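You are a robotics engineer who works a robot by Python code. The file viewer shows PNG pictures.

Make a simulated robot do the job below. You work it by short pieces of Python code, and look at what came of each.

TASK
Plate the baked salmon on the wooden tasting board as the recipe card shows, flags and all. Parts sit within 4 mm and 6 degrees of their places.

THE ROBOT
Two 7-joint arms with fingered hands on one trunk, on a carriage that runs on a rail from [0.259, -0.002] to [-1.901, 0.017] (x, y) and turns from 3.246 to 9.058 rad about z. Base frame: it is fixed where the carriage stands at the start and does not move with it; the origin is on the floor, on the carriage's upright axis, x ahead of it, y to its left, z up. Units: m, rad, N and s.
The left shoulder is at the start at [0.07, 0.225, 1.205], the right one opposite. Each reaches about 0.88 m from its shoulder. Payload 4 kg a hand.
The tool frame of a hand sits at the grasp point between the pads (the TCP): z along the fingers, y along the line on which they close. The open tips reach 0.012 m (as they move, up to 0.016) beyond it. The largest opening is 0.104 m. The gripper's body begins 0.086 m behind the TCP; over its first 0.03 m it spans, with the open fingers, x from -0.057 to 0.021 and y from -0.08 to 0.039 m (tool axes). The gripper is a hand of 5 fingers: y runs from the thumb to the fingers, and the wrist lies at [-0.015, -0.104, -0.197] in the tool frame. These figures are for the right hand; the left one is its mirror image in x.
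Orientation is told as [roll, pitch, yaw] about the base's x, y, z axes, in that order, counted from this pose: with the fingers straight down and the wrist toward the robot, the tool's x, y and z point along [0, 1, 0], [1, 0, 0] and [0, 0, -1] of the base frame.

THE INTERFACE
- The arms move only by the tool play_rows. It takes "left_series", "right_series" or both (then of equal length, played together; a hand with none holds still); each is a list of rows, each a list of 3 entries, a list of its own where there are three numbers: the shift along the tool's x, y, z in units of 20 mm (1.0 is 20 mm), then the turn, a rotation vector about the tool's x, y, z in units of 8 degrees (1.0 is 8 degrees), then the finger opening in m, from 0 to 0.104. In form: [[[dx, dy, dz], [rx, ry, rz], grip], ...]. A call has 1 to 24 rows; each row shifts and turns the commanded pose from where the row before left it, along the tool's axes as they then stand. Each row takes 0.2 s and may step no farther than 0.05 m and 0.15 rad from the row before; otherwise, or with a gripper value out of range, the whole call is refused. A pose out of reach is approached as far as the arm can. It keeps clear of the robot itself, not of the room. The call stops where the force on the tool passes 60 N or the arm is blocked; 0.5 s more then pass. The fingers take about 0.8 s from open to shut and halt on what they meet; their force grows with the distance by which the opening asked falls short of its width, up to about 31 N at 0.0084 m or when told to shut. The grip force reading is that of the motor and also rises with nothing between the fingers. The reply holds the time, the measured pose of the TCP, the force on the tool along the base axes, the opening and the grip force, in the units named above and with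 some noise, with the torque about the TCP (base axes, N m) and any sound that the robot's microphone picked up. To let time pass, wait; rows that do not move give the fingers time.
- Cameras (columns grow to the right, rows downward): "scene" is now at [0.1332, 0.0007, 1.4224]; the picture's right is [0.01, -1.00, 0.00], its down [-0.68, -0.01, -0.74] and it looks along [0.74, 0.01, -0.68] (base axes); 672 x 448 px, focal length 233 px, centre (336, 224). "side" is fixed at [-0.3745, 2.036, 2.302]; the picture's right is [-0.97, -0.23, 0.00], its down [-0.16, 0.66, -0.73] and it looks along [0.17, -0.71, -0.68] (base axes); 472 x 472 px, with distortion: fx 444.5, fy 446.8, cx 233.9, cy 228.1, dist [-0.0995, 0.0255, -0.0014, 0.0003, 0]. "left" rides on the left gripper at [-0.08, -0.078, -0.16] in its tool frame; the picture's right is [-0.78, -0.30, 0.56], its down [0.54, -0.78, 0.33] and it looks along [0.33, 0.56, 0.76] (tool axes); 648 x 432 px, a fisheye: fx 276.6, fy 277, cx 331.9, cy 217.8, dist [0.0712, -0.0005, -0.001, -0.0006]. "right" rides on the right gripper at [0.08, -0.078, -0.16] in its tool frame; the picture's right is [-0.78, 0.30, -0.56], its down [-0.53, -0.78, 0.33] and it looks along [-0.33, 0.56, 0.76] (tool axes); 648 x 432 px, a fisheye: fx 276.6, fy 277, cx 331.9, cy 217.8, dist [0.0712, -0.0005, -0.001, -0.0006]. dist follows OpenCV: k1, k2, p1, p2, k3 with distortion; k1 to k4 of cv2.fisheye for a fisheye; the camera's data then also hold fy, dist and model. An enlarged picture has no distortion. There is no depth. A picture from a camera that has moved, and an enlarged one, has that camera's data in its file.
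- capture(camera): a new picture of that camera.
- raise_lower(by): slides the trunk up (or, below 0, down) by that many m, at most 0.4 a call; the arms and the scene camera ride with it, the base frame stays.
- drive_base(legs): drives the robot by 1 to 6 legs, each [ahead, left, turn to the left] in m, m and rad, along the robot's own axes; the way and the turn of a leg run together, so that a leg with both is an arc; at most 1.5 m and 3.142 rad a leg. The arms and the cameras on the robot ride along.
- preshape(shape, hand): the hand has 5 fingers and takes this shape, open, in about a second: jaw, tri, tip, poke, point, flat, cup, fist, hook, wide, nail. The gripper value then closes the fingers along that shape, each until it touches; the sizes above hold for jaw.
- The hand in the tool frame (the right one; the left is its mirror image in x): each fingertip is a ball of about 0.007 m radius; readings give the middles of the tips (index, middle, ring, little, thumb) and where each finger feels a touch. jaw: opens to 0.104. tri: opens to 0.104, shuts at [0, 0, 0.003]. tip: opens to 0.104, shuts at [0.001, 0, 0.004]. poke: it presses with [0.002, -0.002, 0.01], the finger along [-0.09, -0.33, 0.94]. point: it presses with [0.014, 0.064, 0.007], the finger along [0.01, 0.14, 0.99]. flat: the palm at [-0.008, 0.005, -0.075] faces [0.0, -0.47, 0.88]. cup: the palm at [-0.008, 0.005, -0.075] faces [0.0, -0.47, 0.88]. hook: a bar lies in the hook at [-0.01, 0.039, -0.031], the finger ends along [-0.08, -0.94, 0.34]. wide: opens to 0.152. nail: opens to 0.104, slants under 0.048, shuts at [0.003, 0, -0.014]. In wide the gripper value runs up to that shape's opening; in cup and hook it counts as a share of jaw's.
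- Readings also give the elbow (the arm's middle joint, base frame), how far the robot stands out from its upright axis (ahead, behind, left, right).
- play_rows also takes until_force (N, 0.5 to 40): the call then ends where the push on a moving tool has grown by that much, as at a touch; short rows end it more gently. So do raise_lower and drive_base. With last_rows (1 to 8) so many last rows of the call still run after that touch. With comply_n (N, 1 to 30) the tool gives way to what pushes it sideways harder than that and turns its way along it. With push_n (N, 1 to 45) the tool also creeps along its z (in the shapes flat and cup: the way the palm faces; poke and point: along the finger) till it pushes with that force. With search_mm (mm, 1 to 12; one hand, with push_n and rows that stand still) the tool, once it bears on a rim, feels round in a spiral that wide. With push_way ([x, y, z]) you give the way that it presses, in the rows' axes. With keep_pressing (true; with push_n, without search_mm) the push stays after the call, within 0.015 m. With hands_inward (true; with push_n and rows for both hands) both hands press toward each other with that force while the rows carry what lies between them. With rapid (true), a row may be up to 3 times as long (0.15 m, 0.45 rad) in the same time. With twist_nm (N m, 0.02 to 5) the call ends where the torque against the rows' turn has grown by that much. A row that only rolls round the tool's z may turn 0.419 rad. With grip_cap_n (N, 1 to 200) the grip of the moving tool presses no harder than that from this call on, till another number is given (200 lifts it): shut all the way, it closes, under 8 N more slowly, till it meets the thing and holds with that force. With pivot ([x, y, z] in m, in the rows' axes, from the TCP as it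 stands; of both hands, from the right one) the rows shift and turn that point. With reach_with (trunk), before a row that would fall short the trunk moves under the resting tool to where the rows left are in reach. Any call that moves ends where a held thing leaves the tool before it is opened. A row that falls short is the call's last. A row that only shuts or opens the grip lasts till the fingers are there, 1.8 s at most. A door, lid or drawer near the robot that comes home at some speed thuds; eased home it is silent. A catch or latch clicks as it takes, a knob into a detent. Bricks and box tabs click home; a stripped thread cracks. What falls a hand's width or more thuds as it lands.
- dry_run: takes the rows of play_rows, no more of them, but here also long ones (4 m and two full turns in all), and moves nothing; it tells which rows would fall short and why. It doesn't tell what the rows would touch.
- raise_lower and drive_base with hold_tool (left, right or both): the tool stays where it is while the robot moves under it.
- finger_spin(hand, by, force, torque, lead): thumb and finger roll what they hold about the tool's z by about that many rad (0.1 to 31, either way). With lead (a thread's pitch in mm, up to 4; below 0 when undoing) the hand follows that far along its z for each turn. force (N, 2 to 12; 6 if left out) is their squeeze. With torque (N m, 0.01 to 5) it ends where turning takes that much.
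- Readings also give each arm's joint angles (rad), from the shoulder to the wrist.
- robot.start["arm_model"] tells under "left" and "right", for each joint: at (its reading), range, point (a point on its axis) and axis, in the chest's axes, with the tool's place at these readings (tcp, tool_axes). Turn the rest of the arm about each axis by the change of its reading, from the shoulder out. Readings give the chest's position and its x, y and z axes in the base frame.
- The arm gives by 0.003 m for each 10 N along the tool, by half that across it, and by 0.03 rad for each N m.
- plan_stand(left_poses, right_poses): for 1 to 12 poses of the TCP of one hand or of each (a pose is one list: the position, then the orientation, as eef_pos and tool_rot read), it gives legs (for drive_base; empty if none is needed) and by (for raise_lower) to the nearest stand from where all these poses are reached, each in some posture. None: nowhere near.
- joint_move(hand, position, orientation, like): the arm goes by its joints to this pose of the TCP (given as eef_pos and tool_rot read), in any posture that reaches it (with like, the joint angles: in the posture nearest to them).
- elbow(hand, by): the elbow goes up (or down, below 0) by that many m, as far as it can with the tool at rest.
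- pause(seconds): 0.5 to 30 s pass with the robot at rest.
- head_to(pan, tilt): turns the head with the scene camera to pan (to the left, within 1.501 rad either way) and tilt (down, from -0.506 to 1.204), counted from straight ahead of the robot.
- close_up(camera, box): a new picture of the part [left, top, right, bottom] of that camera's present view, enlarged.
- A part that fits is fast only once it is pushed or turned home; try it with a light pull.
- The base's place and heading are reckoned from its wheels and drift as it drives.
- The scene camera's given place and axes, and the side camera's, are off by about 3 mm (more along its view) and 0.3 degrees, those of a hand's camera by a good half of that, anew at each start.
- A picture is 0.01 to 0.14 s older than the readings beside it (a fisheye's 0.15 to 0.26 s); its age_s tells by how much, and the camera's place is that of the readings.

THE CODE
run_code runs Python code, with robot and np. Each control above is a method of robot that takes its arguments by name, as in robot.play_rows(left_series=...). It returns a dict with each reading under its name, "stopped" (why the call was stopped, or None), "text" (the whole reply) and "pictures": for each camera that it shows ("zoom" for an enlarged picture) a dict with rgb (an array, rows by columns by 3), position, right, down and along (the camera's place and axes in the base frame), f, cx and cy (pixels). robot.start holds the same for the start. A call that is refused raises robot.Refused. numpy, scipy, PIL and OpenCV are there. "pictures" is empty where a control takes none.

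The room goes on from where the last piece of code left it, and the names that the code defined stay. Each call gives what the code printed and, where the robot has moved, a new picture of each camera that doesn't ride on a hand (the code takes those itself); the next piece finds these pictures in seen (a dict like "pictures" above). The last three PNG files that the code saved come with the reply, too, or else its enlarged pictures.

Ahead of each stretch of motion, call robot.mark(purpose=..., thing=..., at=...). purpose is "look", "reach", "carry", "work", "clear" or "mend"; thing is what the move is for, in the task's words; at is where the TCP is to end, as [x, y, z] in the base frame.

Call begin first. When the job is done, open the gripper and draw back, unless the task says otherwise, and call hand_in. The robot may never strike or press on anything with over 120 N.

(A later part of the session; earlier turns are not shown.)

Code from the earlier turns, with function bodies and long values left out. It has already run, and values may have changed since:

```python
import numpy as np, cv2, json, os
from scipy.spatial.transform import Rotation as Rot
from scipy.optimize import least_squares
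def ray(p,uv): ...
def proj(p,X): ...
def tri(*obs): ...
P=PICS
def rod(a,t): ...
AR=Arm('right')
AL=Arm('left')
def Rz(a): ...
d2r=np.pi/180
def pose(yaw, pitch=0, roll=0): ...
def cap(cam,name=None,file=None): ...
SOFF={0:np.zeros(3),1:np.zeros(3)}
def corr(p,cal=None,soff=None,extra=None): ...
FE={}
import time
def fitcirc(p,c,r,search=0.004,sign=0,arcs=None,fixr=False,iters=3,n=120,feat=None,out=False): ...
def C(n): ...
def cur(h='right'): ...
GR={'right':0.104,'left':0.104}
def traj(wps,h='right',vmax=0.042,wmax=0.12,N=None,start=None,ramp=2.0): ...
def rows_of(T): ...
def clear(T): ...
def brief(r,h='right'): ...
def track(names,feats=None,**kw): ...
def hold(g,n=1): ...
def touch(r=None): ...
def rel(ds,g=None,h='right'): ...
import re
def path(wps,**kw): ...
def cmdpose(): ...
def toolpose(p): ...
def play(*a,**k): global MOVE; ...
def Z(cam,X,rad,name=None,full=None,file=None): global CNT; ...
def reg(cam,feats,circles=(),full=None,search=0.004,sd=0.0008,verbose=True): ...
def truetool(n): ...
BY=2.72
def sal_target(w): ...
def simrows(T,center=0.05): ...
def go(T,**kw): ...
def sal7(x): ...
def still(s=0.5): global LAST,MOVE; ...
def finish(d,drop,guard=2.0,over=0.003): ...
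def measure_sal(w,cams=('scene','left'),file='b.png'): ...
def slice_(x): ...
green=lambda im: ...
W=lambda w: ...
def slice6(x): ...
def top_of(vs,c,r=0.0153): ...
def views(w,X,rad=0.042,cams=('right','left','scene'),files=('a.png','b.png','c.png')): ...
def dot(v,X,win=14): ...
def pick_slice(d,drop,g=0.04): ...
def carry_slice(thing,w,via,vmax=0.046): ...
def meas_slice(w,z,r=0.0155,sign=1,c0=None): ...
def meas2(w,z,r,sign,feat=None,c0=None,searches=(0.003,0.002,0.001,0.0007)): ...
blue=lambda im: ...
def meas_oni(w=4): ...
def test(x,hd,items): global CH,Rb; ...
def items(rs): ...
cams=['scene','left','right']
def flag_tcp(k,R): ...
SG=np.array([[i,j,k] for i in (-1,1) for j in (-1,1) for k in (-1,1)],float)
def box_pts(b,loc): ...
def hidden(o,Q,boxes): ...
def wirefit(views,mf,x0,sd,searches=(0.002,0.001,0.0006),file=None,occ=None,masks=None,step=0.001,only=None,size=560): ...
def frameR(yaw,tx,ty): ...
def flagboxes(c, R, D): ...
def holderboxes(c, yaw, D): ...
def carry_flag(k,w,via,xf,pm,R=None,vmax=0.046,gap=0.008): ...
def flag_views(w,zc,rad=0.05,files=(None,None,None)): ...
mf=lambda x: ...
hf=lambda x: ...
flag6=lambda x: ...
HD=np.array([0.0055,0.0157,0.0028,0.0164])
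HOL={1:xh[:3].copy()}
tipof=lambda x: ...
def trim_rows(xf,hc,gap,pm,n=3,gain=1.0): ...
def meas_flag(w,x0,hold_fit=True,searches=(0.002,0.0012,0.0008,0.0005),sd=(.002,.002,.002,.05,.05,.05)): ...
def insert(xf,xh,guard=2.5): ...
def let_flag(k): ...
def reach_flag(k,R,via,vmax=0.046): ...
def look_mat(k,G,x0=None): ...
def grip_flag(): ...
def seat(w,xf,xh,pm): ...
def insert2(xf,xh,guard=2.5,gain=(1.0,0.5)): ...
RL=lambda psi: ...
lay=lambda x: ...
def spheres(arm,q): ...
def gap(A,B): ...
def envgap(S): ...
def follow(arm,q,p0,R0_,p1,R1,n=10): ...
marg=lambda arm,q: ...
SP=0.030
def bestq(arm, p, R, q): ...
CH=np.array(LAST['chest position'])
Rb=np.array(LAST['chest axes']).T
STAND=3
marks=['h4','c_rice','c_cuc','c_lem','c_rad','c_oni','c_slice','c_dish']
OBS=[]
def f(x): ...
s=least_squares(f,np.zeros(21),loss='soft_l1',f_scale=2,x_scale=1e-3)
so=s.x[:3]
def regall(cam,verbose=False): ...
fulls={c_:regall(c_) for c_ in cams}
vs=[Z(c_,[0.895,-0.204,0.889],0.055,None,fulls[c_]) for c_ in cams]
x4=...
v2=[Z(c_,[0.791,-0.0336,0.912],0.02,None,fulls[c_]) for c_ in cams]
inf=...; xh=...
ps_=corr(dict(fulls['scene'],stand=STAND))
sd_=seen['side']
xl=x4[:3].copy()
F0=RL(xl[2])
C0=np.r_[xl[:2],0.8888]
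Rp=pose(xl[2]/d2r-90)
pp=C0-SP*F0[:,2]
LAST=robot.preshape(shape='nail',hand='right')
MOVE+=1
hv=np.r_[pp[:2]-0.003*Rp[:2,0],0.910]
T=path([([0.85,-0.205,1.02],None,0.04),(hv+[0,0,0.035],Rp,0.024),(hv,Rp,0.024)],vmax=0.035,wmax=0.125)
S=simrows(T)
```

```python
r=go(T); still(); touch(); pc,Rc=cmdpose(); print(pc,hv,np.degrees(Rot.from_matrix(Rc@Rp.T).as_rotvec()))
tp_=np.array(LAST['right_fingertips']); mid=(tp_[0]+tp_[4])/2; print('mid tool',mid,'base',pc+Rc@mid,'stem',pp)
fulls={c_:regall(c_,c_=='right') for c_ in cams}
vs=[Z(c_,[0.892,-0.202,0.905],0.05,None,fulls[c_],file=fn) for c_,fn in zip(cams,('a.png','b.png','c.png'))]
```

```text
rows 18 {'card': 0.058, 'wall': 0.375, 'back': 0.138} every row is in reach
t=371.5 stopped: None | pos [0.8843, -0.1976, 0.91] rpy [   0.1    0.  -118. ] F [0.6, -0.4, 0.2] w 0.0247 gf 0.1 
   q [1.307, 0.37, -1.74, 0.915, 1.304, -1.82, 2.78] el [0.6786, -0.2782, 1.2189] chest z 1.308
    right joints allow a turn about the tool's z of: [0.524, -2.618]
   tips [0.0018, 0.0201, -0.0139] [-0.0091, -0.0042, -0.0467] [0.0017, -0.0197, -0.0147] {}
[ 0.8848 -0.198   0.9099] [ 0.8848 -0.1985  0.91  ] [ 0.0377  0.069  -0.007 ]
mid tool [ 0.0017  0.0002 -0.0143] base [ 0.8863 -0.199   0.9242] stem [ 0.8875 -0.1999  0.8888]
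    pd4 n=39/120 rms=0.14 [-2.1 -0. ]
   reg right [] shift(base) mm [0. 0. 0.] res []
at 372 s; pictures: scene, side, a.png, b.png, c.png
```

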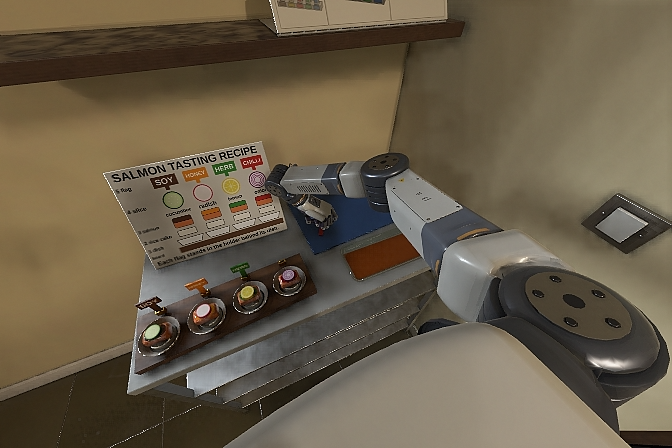

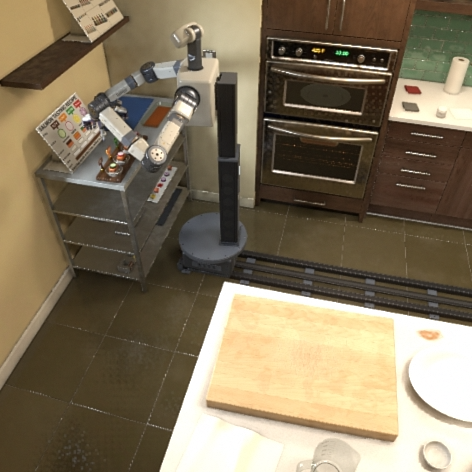

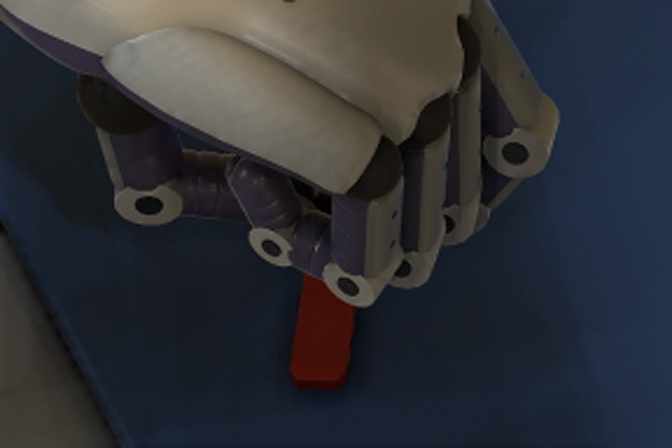

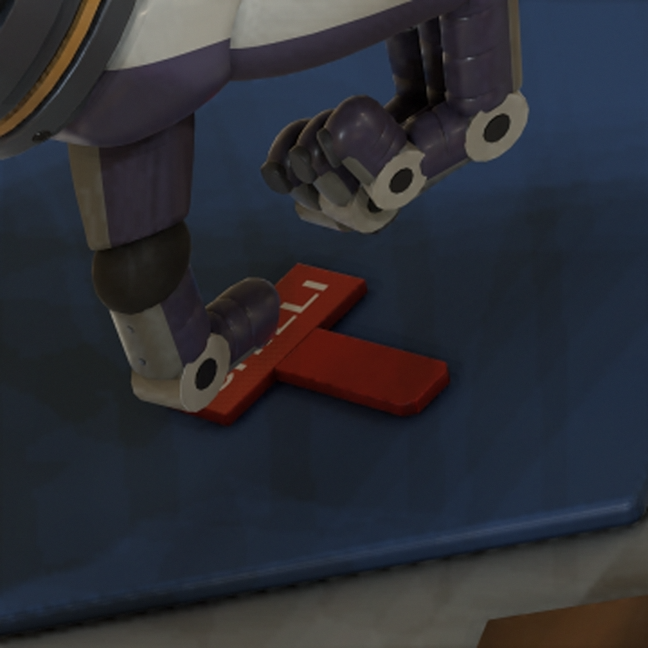

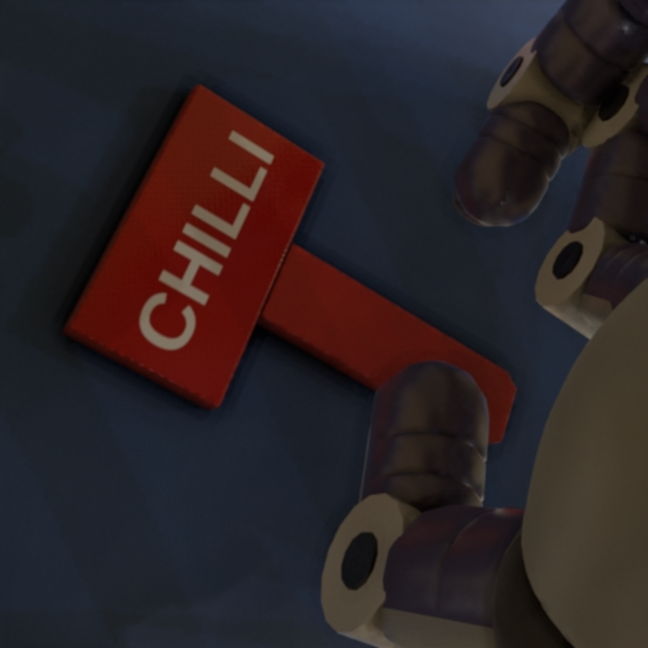

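```python
FD=np.array([0.004,0.046,0.026,0.014,0.0505]); FDf=np.array([0.0039,0.0459,0.0259,0.0139,0.047])
x4,inf=wirefit([C(vs[2])],lambda x:flagboxes(np.r_[x[:2],x[3]],RL(x[2]),FDf),np.r_[xl,0.8888],[.003,.003,.1,.002],searches=(0.003,0.002,0.001,0.0006)); pm,Rm=truetool(vs[2])
pinch=np.r_[x4[:2],x4[3]]-SP*RL(x4[2])[:,2]; dt=Rm.T@(pinch-pm)-mid; print(x4[:2],x4[2]/d2r,x4[3],inf,'stem-mid in tool mm',dt*1000,'yaw diff',np.degrees(np.arctan2(Rm[1,0],Rm[0,0])-x4[2]))
d=Rc@np.r_[0.6*dt[:2],0]; print(d*1000); assert np.linalg.norm(d)<0.003
rows=rel([[d[0]/2,d[1]/2,-0.005],[d[0]/2,d[1]/2,-0.005],[0,0,-0.005],[0,0,-0.004],[0,0,-0.003]]+[[0,0,-0.0018]]*6)
r=play(rows,until_force=2.5); touch(); print(cmdpose()[0]); time.sleep(0.4)
Z('right',[0.892,-0.202,0.892],0.04,None,None,file='a.png'); Z('left',[0.888,-0.2,0.895],0.04,None,None,file='b.png')
```

```text
[ 0.9121 -0.2138] -28.07898937669604 0.8891743082421218 inl [283]/[326] stem-mid in tool mm [ 0.4953  0.9349 35.3276] yaw diff 0.08150269199807099
[-0.0028 -0.6348 -0.0004]
t=374.8 stopped: stopped in row 11 (right hand): the force on the tool changed by as much as was asked; the commanded pose now lies on the row's line, as far along as the tool got | pos [0.8841, -0.1988, 0.8832] rpy [   0.1    0.  -118. ] F [-0.9, 0.1, 1.7] w 0.0247 gf 0.0 
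   q [1.258, 0.337, -1.738, 0.84, 1.276, -1.775, 2.758] el [0.6737, -0.2675, 1.2002] chest z 1.3079
    right_touch: [[0.0056, 0.0155, -0.0051], -, -, -, -] / right joints allow a turn about the tool's z of: [0.524, -2.618] / stopped in row 11 (right hand): the force on the tool changed by as much as was asked; the commanded pose now lies on the row's line, as far along as the tool got
   tips [0.0017, 0.0193, -0.0134] [-0.0091, -0.0042, -0.0467] [0.0017, -0.0197, -0.0147] {'right_touch': [[0.0056, 0.0155, -0.0051], None, None, None, None]}
[ 0.885  -0.1988  0.8812]
at 375 s; pictures: scene, side, a.png, b.png
```

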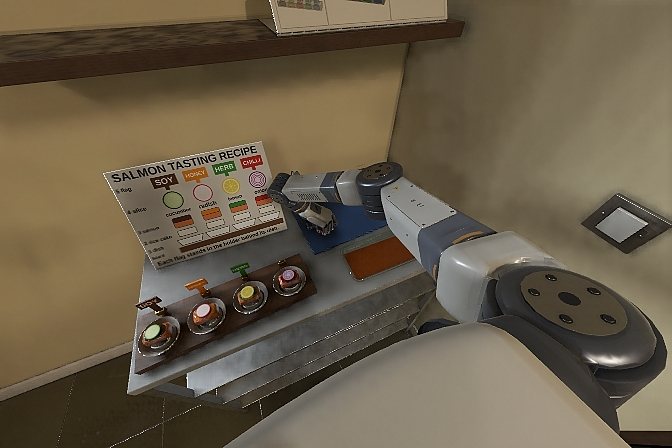

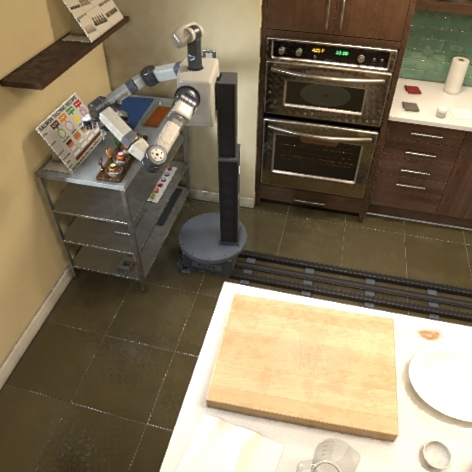

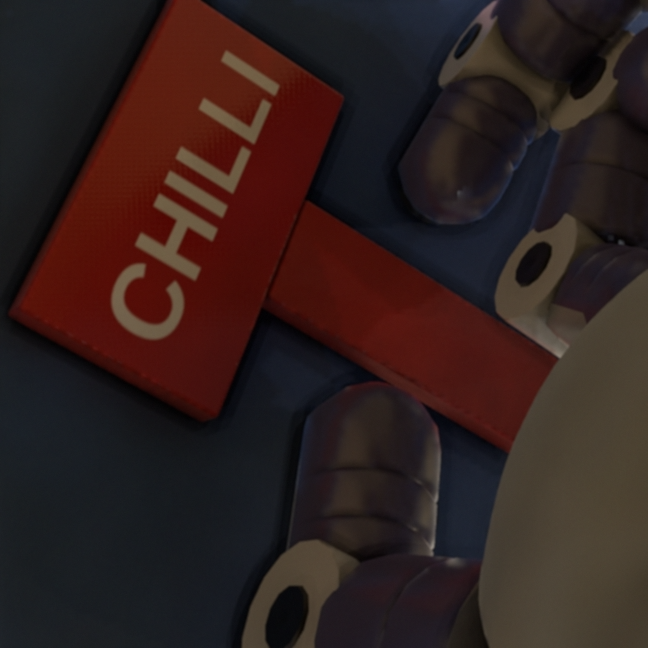

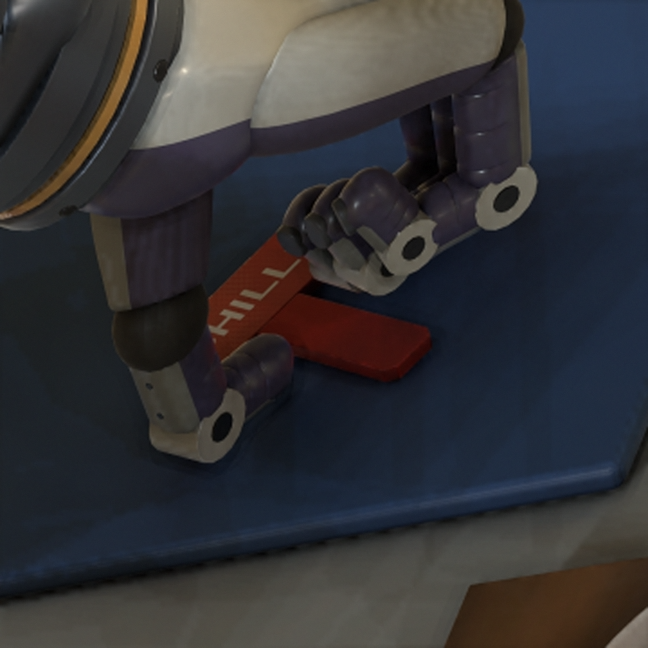

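```python
r=play(hold(0.024,2),push_n=3); touch()
r=play(hold(0.0,1),grip_cap_n=5,push_n=3); touch(); print(cmdpose()[0]); time.sleep(0.4)
Z('right',[0.892,-0.202,0.892],0.04,None,None,file='a.png'); Z('left',[0.888,-0.2,0.895],0.04,None,None,file='b.png')
```

```text
t=375.5 stopped: None | pos [0.884, -0.1989, 0.883] rpy [   0.2    0.  -118. ] F [-0.1, -0.5, 2.5] w 0.0247 gf 0.1 
   q [1.257, 0.337, -1.738, 0.838, 1.274, -1.773, 2.756] el [0.6737, -0.2675, 1.2002] chest z 1.308
    right_mean force: [-0.34, -0.33, 1.81] / right_touch: [[0.006, 0.0151, -0.0072], -, -, -, -] / right joints allow a turn about the tool's z of: [0.524, -2.618]
   tips [0.0017, 0.0193, -0.0134] [-0.0091, -0.0042, -0.0467] [0.0017, -0.0197, -0.0147] {'right_touch': [[0.006, 0.0151, -0.0072], None, None, None, None]}
t=376.5 stopped: None | pos [0.8848, -0.1993, 0.8822] rpy [   0.2    0.  -118. ] F [-0.5, 0.2, 3.3] w 0.0101 gf 4.9 
   q [1.258, 0.335, -1.738, 0.836, 1.274, -1.775, 2.756] el [0.6753, -0.2651, 1.2008] chest z 1.308
    right_touch: [[0.0051, 0.0089, -0.0079], -, -, -, [0.0022, -0.0078, -0.0101]] / right joints allow a turn about the tool's z of: [0.524, -2.618]
   tips [0.0038, 0.0105, -0.0133] [-0.0091, -0.0042, -0.0467] [0.0032, -0.0139, -0.015] {'right_touch': [[0.0051, 0.0089, -0.0079], None, None, None, [0.0022, -0.0078, -0.0101]]}
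[ 0.8847 -0.199   0.88  ]
at 376 s; pictures: scene, side, a.png, b.png
```

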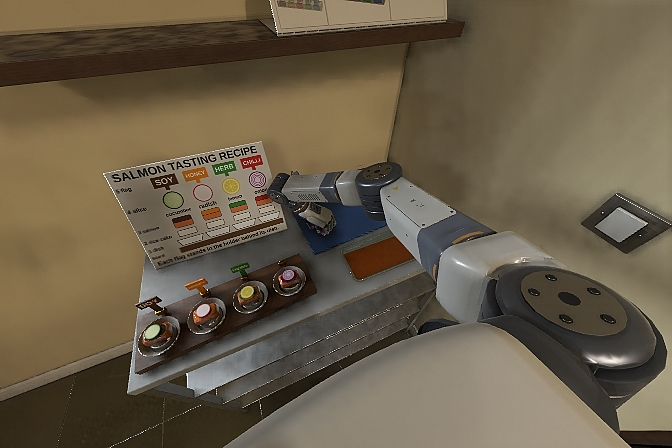

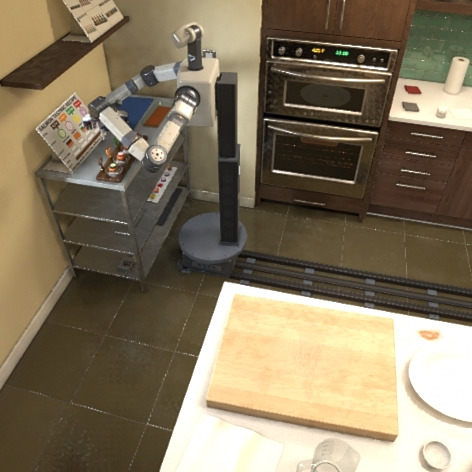

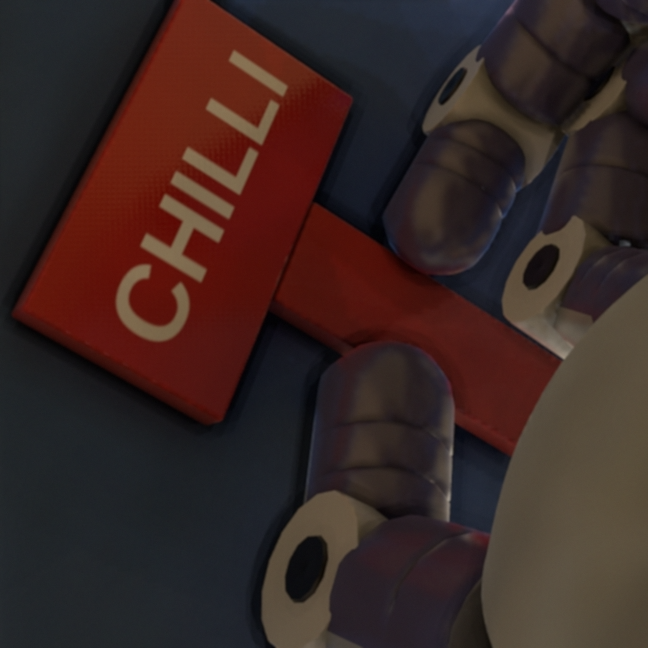

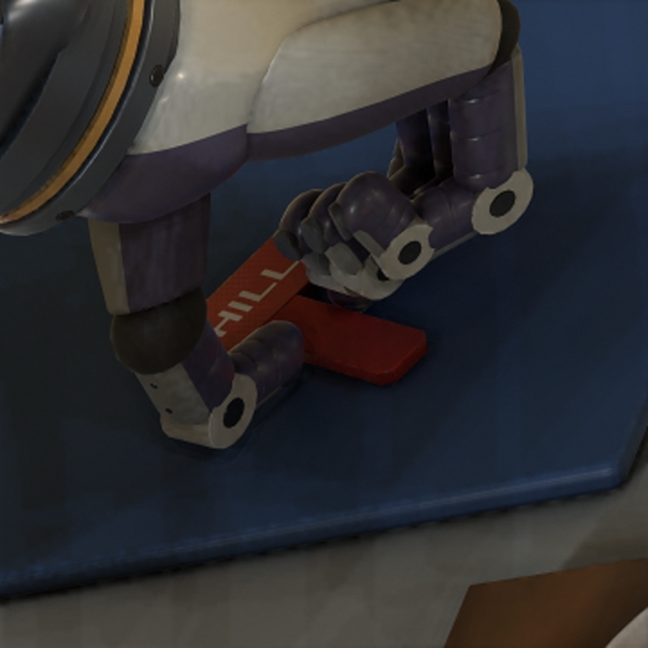

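```python
r=play(rel([[0,0,0.004],[0,0,0.006],[0,0,0.007]])); touch(); still(); touch()
fulls={c_:regall(c_) for c_ in ('left',)}
vs=[Z('right',[0.895,-0.204,0.905],0.05,None,None,file='a.png'), Z('left',[0.892,-0.202,0.905],0.05,None,fulls['left'],file='b.png')]
```

```text
t=377.6 stopped: None | pos [0.8843, -0.199, 0.8964] rpy [   0.1    0.  -118. ] F [0.2, 0.5, 0.2] w 0.0091 gf 4.7 
   q [1.279, 0.358, -1.726, 0.881, 1.278, -1.803, 2.768] el [0.6779, -0.273, 1.2086] chest z 1.307
    right_touch: [[-0.0011, 0.0056, -0.0076], -, -, -, [-0.0014, -0.008, -0.0076]] / right joints allow a turn about the tool's z of: [0.698, -2.618]
   tips [0.0048, 0.0119, -0.0139] [-0.0094, -0.0033, -0.0552] [0.0032, -0.0139, -0.015] {'right_touch': [[-0.0011, 0.0056, -0.0076], None, None, None, [-0.0014, -0.008, -0.0076]]}
   tips [0.0048, 0.0119, -0.0139] [-0.0088, -0.0036, -0.0572] [0.0032, -0.0139, -0.015] {'right_touch': [[-0.0015, 0.0065, -0.0086], None, None, None, [-0.0008, -0.0081, -0.0079]]}
at 378 s; pictures: scene, side, a.png, b.png
```

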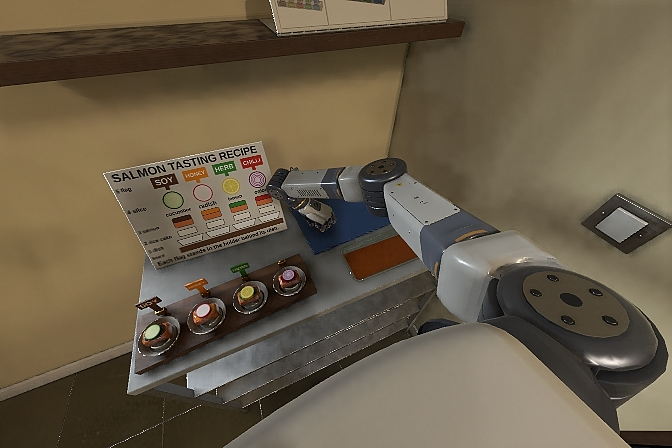

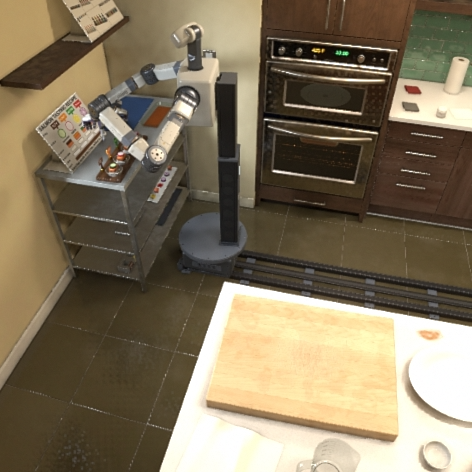

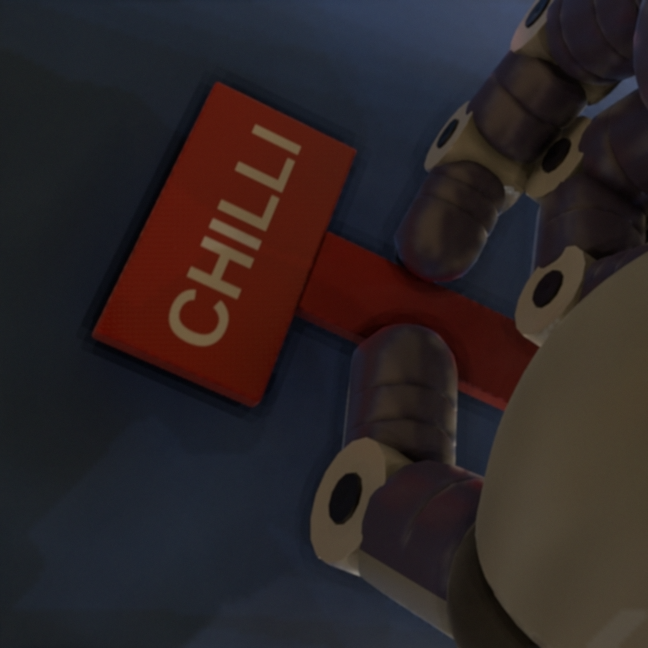

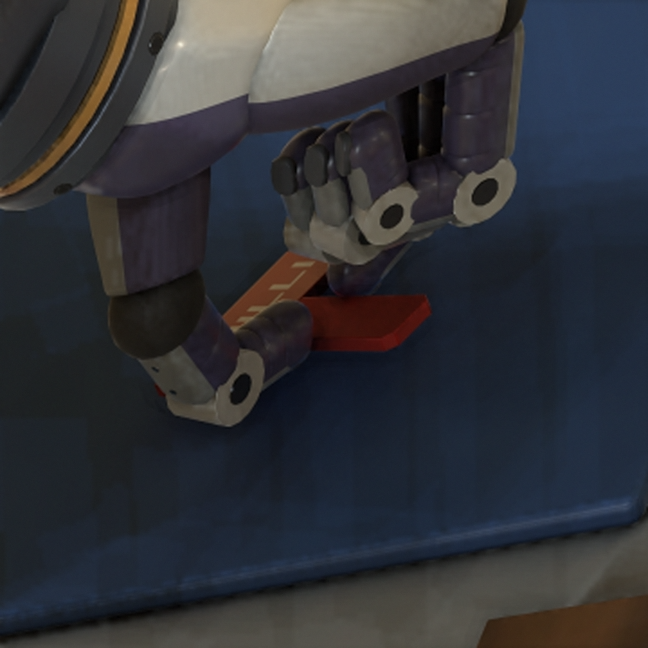

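```python
def lay6(x): return flagboxes(x[:3],Rz(x[3])@rod([0,1,0],np.pi/2+x[4])@Rz(x[5]),FDf)
res=[]
for t_ in (10,16,22):
    x0=np.r_[pp+F0[:,2]*0.028*np.cos(t_*d2r)-[0.001,0,0]+[0,0,0.0165-0.03*np.sin(t_*d2r)],xl[2],t_*d2r,0]
    x_,inf=wirefit([C(v) for v in vs],lay6,x0,[.003,.003,.003,.1,.15,.1],searches=(0.003,0.002,0.001,0.0006)); res.append((eval(inf[4:].split('/')[0])[0],x_)); print(x_[:3],x_[3:]/d2r,inf)
x6=max(res,key=lambda t:t[0])[1]; x6,inf=wirefit([C(v) for v in vs],lay6,x6,[.003,.003,.003,.1,.15,.1],searches=(0.001,0.0006),file='a.png')
b=lay6(x6)[0]; print(x6[:3],x6[3:]/d2r,inf,'lowest',box_pts(b,SG)[:,2].min())
```

```text
[ 0.9135 -0.2143  0.8965] [-27.3367   9.9391   0.5442] inl [269, 230]/[298, 250]
[ 0.9136 -0.214   0.896 ] [-27.2554  14.0594  -3.8925] inl [227, 267]/[250, 300]
[ 0.9118 -0.2141  0.8925] [-27.5042  21.3882   1.8273] inl [196, 255]/[274, 277]
[ 0.9135 -0.2144  0.8964] [-27.1853   9.9764   0.3291] inl [276, 234]/[300, 255] lowest 0.8920698283352269
at 378 s; pictures: a.png
```

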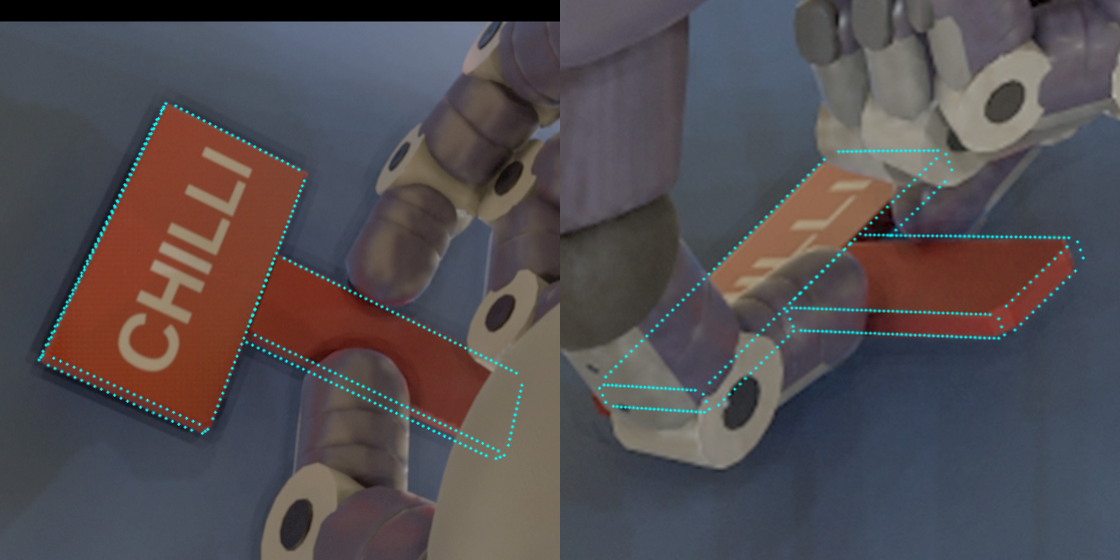

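```python
pR_,pL_=C(vs[0]),C(vs[1])
def pnp(obs,Rf,x0):
    f=lambda x:np.concatenate([proj(p_,x[:3]+Rf(x)@np.array(l))[0]-uv for p_,l,uv in obs])
    s=least_squares(f,x0,x_scale=[1e-3]*3+[.02]*3); return s.x,np.round(s.fun,1)
Rlay=lambda x:Rz(x[3])@rod([0,1,0],np.pi/2+x[4])@Rz(x[5])
ob=[(pR_,(-.002,.023,.013),(97,334)),(pR_,(-.002,-.023,.013),(218,82)),(pR_,(-.002,-.023,-.013),(356,150)),(pR_,(-.002,.023,-.013),(261,398)),(pR_,(-.002,-.007,-.013),(329,232)),(pL_,(-.002,.007,-.0605),(380,339)),(pL_,(-.002,-.007,-.0605),(424,296))]
x6,e_=pnp(ob,Rlay,x6); print(x6[:3],x6[3:]/d2r,e_)
x6,inf=wirefit([pR_,pL_],lay6,x6,[.002,.002,.002,.05,.05,.05],searches=(0.0008,0.0005),file='a.png')
b=lay6(x6)[0]; print(x6[:3],x6[3:]/d2r,inf,'lowest',box_pts(b,SG)[:,2].min())
pm,Rm=truetool(vs[0]); Rf=Rlay(x6); print('pinch along flag from plate centre',(Rf.T@(pm+Rm@[0.003,-0.001,-0.008]-x6[:3]))*1000)
```

```text
[ 0.9144 -0.2135  0.8987] [-27.5236   9.064    2.6766] [-2.7 -6.  -0.7 -2.5  1.1  3.4  0.7  7.7 -1.8  0.5  1.2 -2.1  3.8 -1.6]
[ 0.9144 -0.2138  0.8983] [-27.4268   8.4758   2.2179] inl [269, 262]/[284, 274] lowest 0.8936276152780924
pinch along flag from plate centre [ -0.7855  -0.9911 -30.0699]
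at 378 s; pictures: a.png
```

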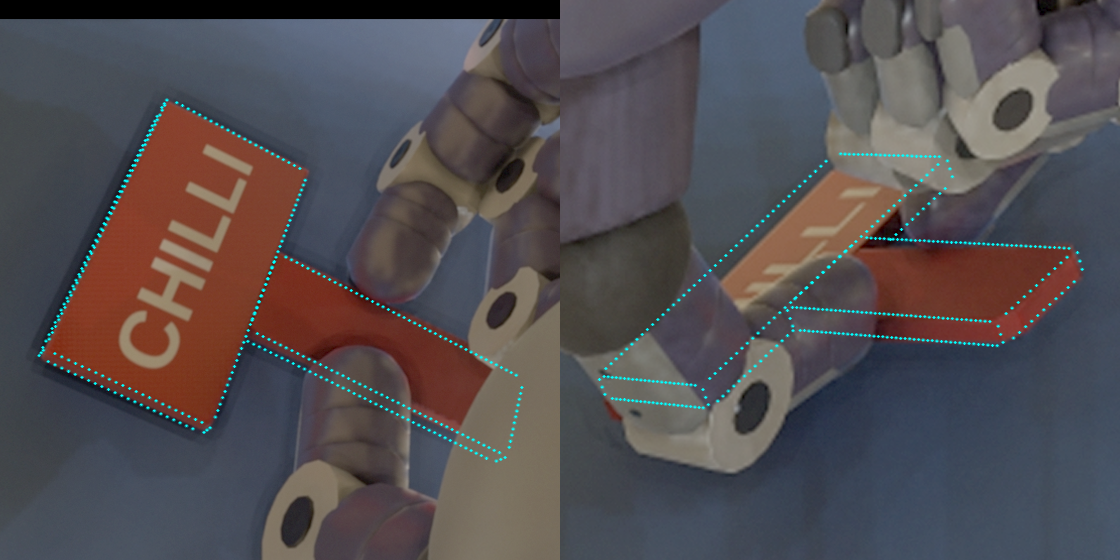

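```python
xr,e_=pnp(ob[:5],Rlay,x6); print('right pnp',xr[:3],xr[3:]/d2r,e_)
xr,inf=wirefit([pR_],lay6,xr,[.004,.004,.004,.1,.2,.1],searches=(0.0008,0.0005),file='a.png'); print('right',xr[:3],xr[3:]/d2r,inf,'lowest',box_pts(lay6(xr)[0],SG)[:,2].min())
for t_ in (14,18,22):
    x_,inf=wirefit([pL_],lay6,np.r_[0.9135,-0.214,0.9035-0.03*np.sin(t_*d2r),xl[2],t_*d2r,0],[.002,.002,.003,.03,.15,.1],searches=(0.002,0.001,0.0006),file='b.png'); print('left',x_[:3],x_[3:]/d2r,inf,'lowest',box_pts(lay6(x_)[0],SG)[:,2].min())
Z('left',[0.90,-0.202,0.897],0.035,None,fulls['left'],file='c.png')
```

```text
right pnp [ 0.9112 -0.2151  0.8927] [-26.8151  12.9181  -1.6049] [ 1.2 -1.8 -0.3  1.5  1.4 -0.5 -0.1  3.2 -2.3 -2.4]
right [ 0.9134 -0.2144  0.8962] [-27.003   11.2927  -0.0258] inl [297]/[297] lowest 0.8917281482891949
left [ 0.9149 -0.2147  0.8957] [-27.9538  11.3704   0.5602] inl [221]/[230] lowest 0.891013228950011
left [ 0.9145 -0.2152  0.8929] [-28.6736  19.9045  -0.4323] inl [277]/[302] lowest 0.8865227188475922
left [ 0.9121 -0.2125  0.8937] [-30.8511  22.9756   0.7388] inl [270]/[293] lowest 0.886578552696756
at 378 s; pictures: a.png, b.png, c.png
```

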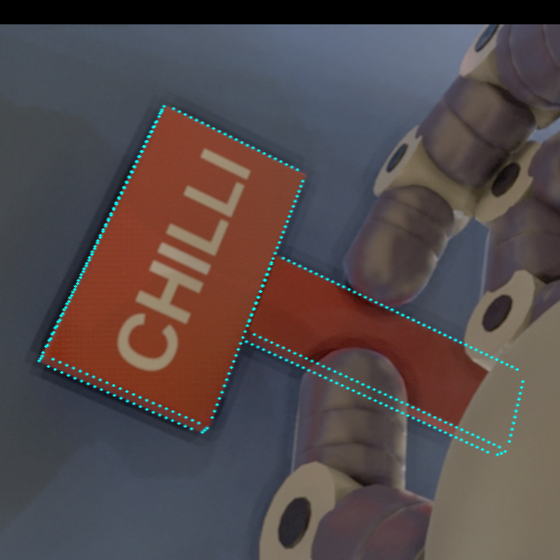

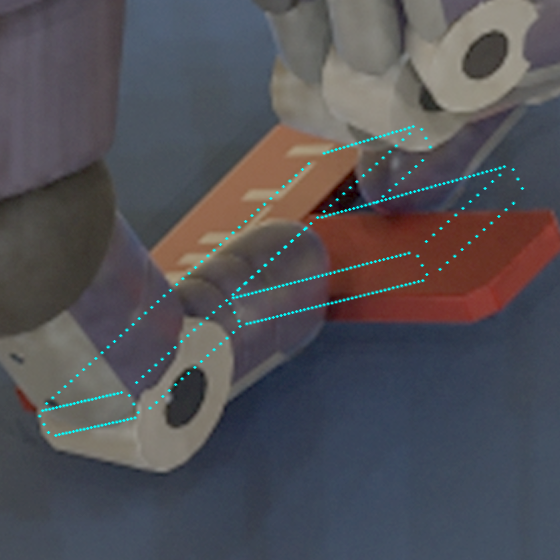

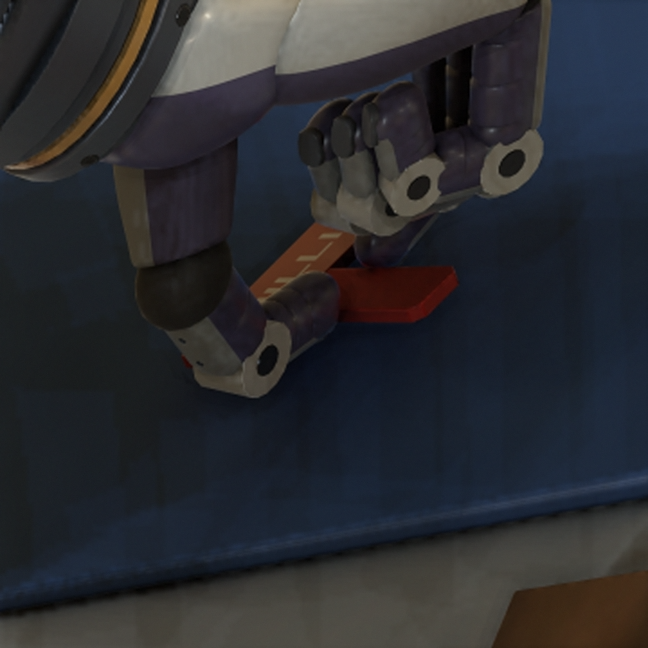

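```python
def in_right(x0,file=None,searches=(0.0012,0.0008,0.0005)):
    # flag pose in the right tool frame from its own camera: x0,(c,R) in the tool frame
    c0,Rf0=x0; full=cap('right'); pm,Rm=toolpose(full); n=Z('right',pm+Rm@(c0-0.02*Rf0[:,2]),0.05,None,full); p_=corr(P[n],extra=np.zeros(6)); pm,Rm=toolpose(corr(P[n],cal=np.zeros(6),extra=np.zeros(6)))
    mf=lambda x:flagboxes(pm+Rm@(c0+x[:3]),Rm@Rf0@Rot.from_rotvec(x[3:]).as_matrix(),FDf)
    x,inf=wirefit([p_],mf,np.zeros(6),[.002,.002,.002,.08,.08,.08],searches=searches,file=file)
    print('  change mm',np.round(x[:3]*1000,1),'deg',np.round(x[3:]/d2r,1),inf); return (c0+x[:3],Rf0@Rot.from_rotvec(x[3:]).as_matrix())
pm,Rm=truetool(vs[0]); INR=(Rm.T@(xr[:3]-pm),Rm.T@Rlay(xr)); print(INR)
INR=in_right(INR)
still(2.0); touch(); INR=in_right(INR,'a.png'); print(INR)
```

```text
(array([ 0.032 , -0.0014, -0.0006]), array([[-0.1969, -0.0182,  0.9803],
       [ 0.0002, -0.9998, -0.0185],
       [ 0.9804, -0.0035,  0.1969]]))
  change mm [ 0.1 -0.1 -0.3] deg [0.1 0.2 0.2] inl [296]/[296]
   tips [0.0048, 0.0119, -0.0139] [-0.0088, -0.0036, -0.0572] [0.0032, -0.0139, -0.015] {'right_touch': [[0.0, 0.0065, -0.0082], None, None, None, [-0.0006, -0.0078, -0.0081]]}
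  change mm [0. 0. 0.] deg [ 0.1 -0.  -0.1] inl [296]/[296]
(array([ 0.0321, -0.0015, -0.0009]), array([[-0.1996, -0.0138,  0.9798],
       [-0.0003, -0.9999, -0.0142],
       [ 0.9799, -0.0031,  0.1996]]))
at 380 s; pictures: scene, side, a.png
```

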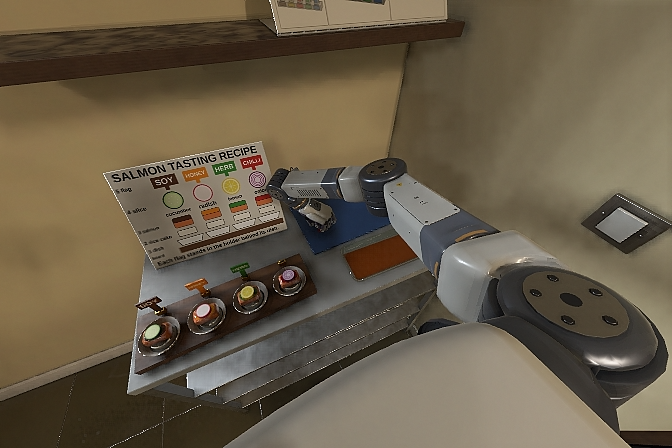

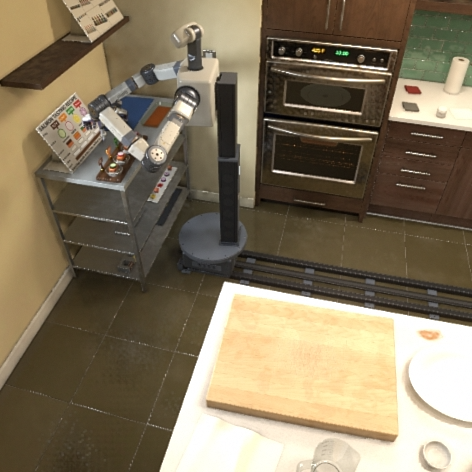

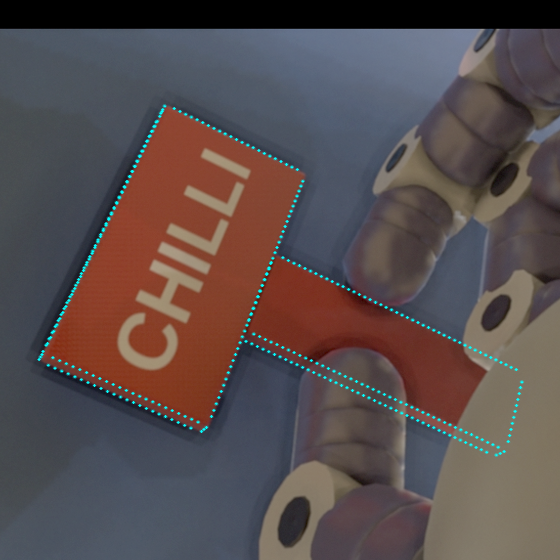

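```python
def drytipsH(h,d):
    t=robot.dry_run(**{h+'_series':[[list(np.array(d,float)/0.02),[0,0,0],GR[h]]]})['text']
    l=[x for x in t.split('\n') if x.startswith(h+' fingertips')]; return np.array(json.loads(l[0].split('): ')[1]))
def cmdH(h):
    a=drytipsH(h,[0,0,0]); z=(drytipsH(h,[0,0,-1.5])-a).mean(0)/-1.5; y=(drytipsH(h,[0,-1.5,0])-a).mean(0)/-1.5
    u,_,vt=np.linalg.svd(np.c_[np.cross(y,z),y,z]); R=u@vt
    return (a-np.array(LAST[h+'_fingertips'])@R.T).mean(0),R
def simH(h,T,q=None):
    arm=AR if h=='right' else AL; q=np.array(LAST[h+'_joint angles']) if q is None else q; qs=[]; em=0
    for x_,R_ in zip(T[0],T[1]):
        q,e=arm.ik(Rb.T@(x_-CH),Rb.T@R_,q,center=0.05,it=40); qs.append(q); em=max(em,e)
    return np.array(qs),em
CH=np.array(LAST['chest position']); LEAN=15
def plan_ho(ps,tilt,c,N=24):
    F=Rz(ps*d2r)@rod([0,1,0],tilt*d2r); c=np.array(c); RR=F@INR[1].T; pR=c-RR@INR[0]; RLf=F@pose(0,3,-LEAN); pL=c+0.006*F[:,2]; pre=pL+0.05*F[:,2]
    p0,R0_=cmdH('right'); TR=traj([(p0+[0,0,0.025],R0_,None),(0.5*(p0+pR)+[0.008,-0.01,0.012],None,None),(pR,RR,None)],start=(p0,R0_),N=N,wmax=0.06)
    l0,Rl0=cmdH('left'); TL=traj([([0.76,0.12,1.17],None,None),(pre,RLf,0.026)],h='left',start=(l0,Rl0),N=N)
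    qr,er=simH('right',TR); ql,el=simH('left',TL); qg,eg=follow(AL,ql[-1],pre,RLf,pL,RLf,3)
    SR=[spheres(AR,q) for q in qr]; SL=[spheres(AL,q) for q in ql]
    print(ps,tilt,c,'e %.4f %.4f %.4f'%(er,el,eg),'marg %.2f %.2f'%(marg(AR,qr[-1]),marg(AL,qg[-1])),'gap path %.3f grasp %.3f'%(min(gap(a,b).min() for a,b in zip(SR,SL)),gap(SR[-1][2:],spheres(AL,qg[-1])[2:]).min()),'env R %.3f L %.3f'%(min(envgap(a[2:]) for a in SR[3:]),min(envgap(b) for b in SL+[spheres(AL,qg[-1])])),np.round(qr[-1],1),np.round(qg[-1],1),'max step',np.round(np.abs(np.diff(qr,axis=0)).max(),2),np.round(np.abs(np.diff(ql,axis=0)).max(),2))
    return TR,TL,F,c
for ps,tilt,c in [(55,55,(0.83,-0.135,1.0)),(55,62,(0.83,-0.135,1.0)),(65,62,(0.83,-0.14,0.995)),(45,55,(0.83,-0.135,1.0)),(60,55,(0.84,-0.14,1.0))]:
    TR,TL,F,c=plan_ho(ps,tilt,c); print('    ',robot.dry_run(right_series=rows_of(TR),left_series=rows_of(TL))['text'].split('\n')[0])
```

```text
55 55 [ 0.83  -0.135  1.   ] e 0.0000 0.0000 0.0000 marg 0.38 0.29 gap path 0.068 grasp 0.043 env R 0.031 L 0.088 [-0.1  0.5 -0.2  2.1  0.1 -1.   1.5] [ 1.2 -0.1 -1.3  1.   1.3 -1.4  2. ] max step 0.11 0.18
     every row is in reach
55 62 [ 0.83  -0.135  1.   ] e 0.0000 0.0000 0.0000 marg 0.36 0.31 gap path 0.068 grasp 0.043 env R 0.044 L 0.084 [ 0.   0.5 -0.2  2.2  0.1 -1.2  1.5] [ 1.2 -0.1 -1.2  1.   1.4 -1.3  2. ] max step 0.1 0.18
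     every row is in reach
65 62 [ 0.83  -0.14   0.995] e 0.0000 0.0000 0.0000 marg 0.42 0.34 gap path 0.068 grasp 0.043 env R 0.067 L 0.073 [ 0.1  0.7 -0.3  2.1  0.3 -1.   1.5] [ 1.1 -0.1 -1.2  1.1  1.2 -1.3  2.2] max step 0.11 0.18
     every row is in reach
45 55 [ 0.83  -0.135  1.   ] e 0.0000 0.0000 0.0000 marg 0.35 0.24 gap path 0.068 grasp 0.043 env R 0.011 L 0.094 [-0.1  0.3 -0.2  2.2 -0.1 -1.1  1.5] [ 1.2 -0.2 -1.3  0.9  1.3 -1.4  1.8] max step 0.12 0.17
     every row is in reach
60 55 [ 0.84 -0.14  1.  ] e 0.0000 0.0000 0.0000 marg 0.43 0.27 gap path 0.068 grasp 0.043 env R 0.048 L 0.092 [-0.   0.6 -0.2  2.1  0.3 -1.   1.4] [ 1.2 -0.1 -1.3  1.   1.2 -1.3  2.1] max step 0.11 0.18
     every row is in reach
at 380 s; pictures: scene, side
```

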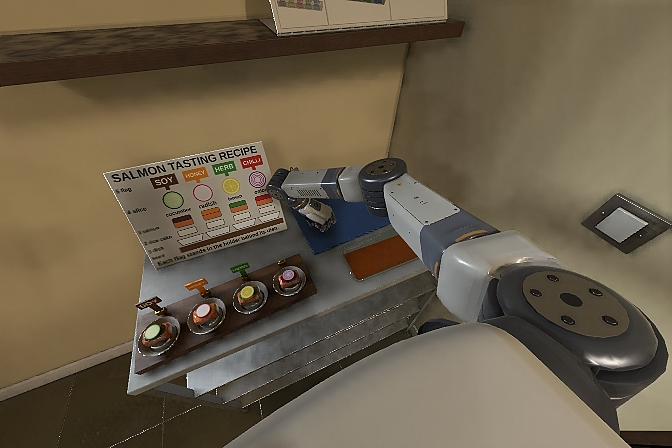

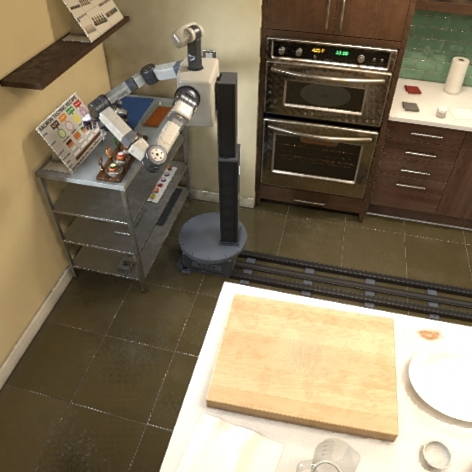

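```python
TR,TL,F,c=plan_ho(62,60,(0.835,-0.14,1.0))
robot.mark(purpose='mend',thing='CHILLI flag',at=list(map(float,TR[0][-1])))
r=play(rows_of(TR)); still(); touch()
INR=in_right(INR,'a.png',searches=(0.003,0.002,0.0012,0.0008,0.0005))
print('env',envgap(spheres(AR,np.array(LAST['right_joint angles']))[2:]))
```

```text
62 60 [ 0.835 -0.14   1.   ] e 0.0000 0.0000 0.0000 marg 0.41 0.31 gap path 0.068 grasp 0.043 env R 0.067 L 0.083 [ 0.   0.7 -0.2  2.1  0.3 -1.   1.5] [ 1.2 -0.1 -1.3  1.   1.3 -1.3  2.2] max step 0.11 0.18
t=385.4 stopped: None | pos [0.8239, -0.1603, 0.9778] rpy [ 41.6   0.6 -28.6] F [0.6, 0.0, -0.6] w 0.0088 gf 5.1 
   q [1.335, 1.152, -1.951, 2.101, 0.07, -0.843, 2.608] el [0.5454, -0.4967, 1.2625] chest z 1.3055
    right_touch: [[-0.0012, 0.0049, -0.0079], -, -, -, [0.0002, -0.0101, -0.0068]] / right joints allow a turn about the tool's z of: [1.396, -0.873]
   tips [0.0037, 0.0098, -0.0142] [-0.0088, -0.0036, -0.0572] [0.0032, -0.0139, -0.015] {'right_touch': [[-0.0012, 0.0049, -0.0072], None, None, None, [0.0, -0.0087, -0.0067]]}
  change mm [-3.4  3.1 10.9] deg [ 3.5 14.7 -2.8] inl [284]/[288]
env 0.09720674954656083
at 386 s; pictures: scene, side, a.png
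```

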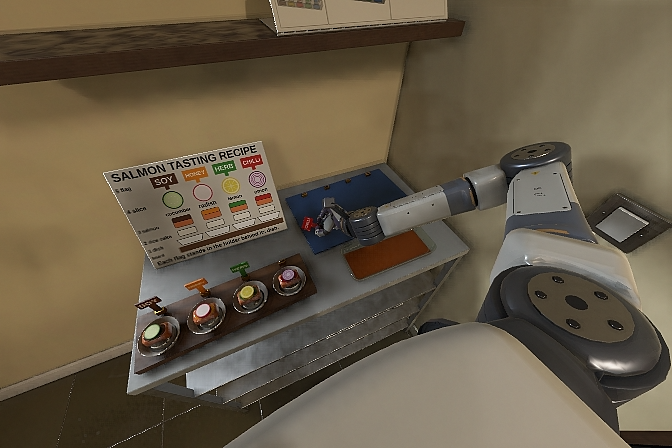

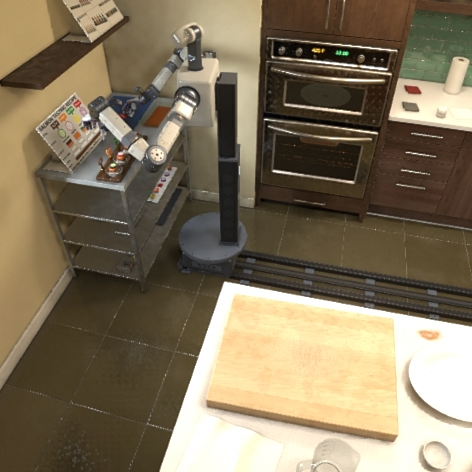

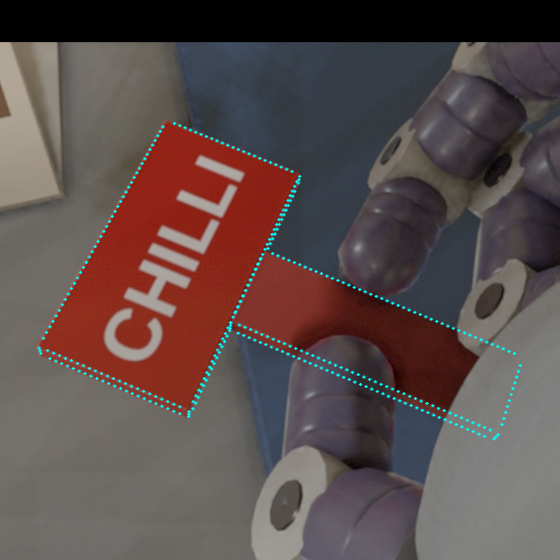

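```python
def world_flag(c0,Rf0,cams_=('right','left','scene'),file='a.png',searches=(0.003,0.002,0.0012,0.0008,0.0005),regs=True):
    vs=[]
    for c_ in cams_:
        full=regall(c_) if regs else cap(c_); uv=proj(full,c0)[0]; H_,W_=full['rgb'].shape[:2]
        if 10<uv[0]<W_-10 and 10<uv[1]<H_-10: vs.append(Z(c_,c0-0.018*Rf0[:,2],0.055,None,full))
    mf=lambda x:flagboxes(c0+x[:3],Rf0@Rot.from_rotvec(x[3:]).as_matrix(),FDf)
    x,inf=wirefit([C(v) for v in vs],mf,np.zeros(6),[.003,.003,.003,.1,.1,.1],searches=searches,file=file,size=450)
    c1,R1=c0+x[:3],Rf0@Rot.from_rotvec(x[3:]).as_matrix(); print('  flag',c1,'change mm',np.round(x[:3]*1000,1),'deg',np.round(x[3:]/d2r,1),inf,'| f azimuth %.1f elevation %.1f'%(np.degrees(np.arctan2(R1[1,2],R1[0,2])),np.degrees(np.arcsin(R1[2,2])))); return c1,R1,vs
pc,Rc=cur(); cF,RF,vs=world_flag(pc+Rc@INR[0],Rc@INR[1])
cF,RF,vs=world_flag(cF,RF,searches=(0.0015,0.001,0.0005))
for lean in (15,25):
    RLf=RF@pose(0,3,-lean); pL=cF+0.005*RF[:,2]; pre=pL+0.04*RF[:,2]; l0,Rl0=cmdH('left')
    TL=traj([([0.78,0.13,1.15],None,None),(pre+[0,0.02,0.02],RLf,0.03),(pre,RLf,0.028)],h='left',start=(l0,Rl0),N=24)
    ql,el=simH('left',TL); qg,eg=follow(AL,ql[-1],pre,RLf,pL,RLf,3); A=spheres(AR,np.array(LAST['right_joint angles'])); SL=[spheres(AL,q) for q in ql]
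    print(lean,'e',el,eg,'marg',marg(AL,qg[-1]),np.round(qg[-1],2),'gap',min(gap(A,b).min() for b in SL),gap(A[2:],spheres(AL,qg[-1])[2:]).min(),'env',min(envgap(b) for b in SL+[spheres(AL,qg[-1])]),robot.dry_run(left_series=rows_of(TL))['text'].split('\n')[0])
```

```text
flag [ 0.8385 -0.1385  0.9894] change mm [-0.4 -1.8  0.2] deg [ 0.5  3.3 -5.2] inl [241, 206, 238]/[283, 226, 244] | f azimuth 57.3 elevation 12.2
  flag [ 0.8384 -0.1385  0.9895] change mm [-0.1  0.   0.1] deg [0.2 0.8 0.1] inl [253, 205, 248]/[285, 225, 251] | f azimuth 57.0 elevation 11.4
15 e 3.719704290752209e-07 3.010085284021168e-07 marg 0.3018215258350604 [ 1.04 -0.1  -1.06  0.81  1.48 -1.25  1.7 ] gap 0.05357286042874825 0.047498452954680984 env 0.05316196275372653 every row is in reach
25 e 2.0877844937453765e-07 2.3513640974299488e-08 marg 0.39708080454594596 [ 0.96 -0.   -1.08  1.05  1.38 -1.11  1.94] gap 0.05364025444584496 0.04505257828959748 env 0.04987987373762015 every row is in reach
at 386 s; pictures: scene, side, a.png
```

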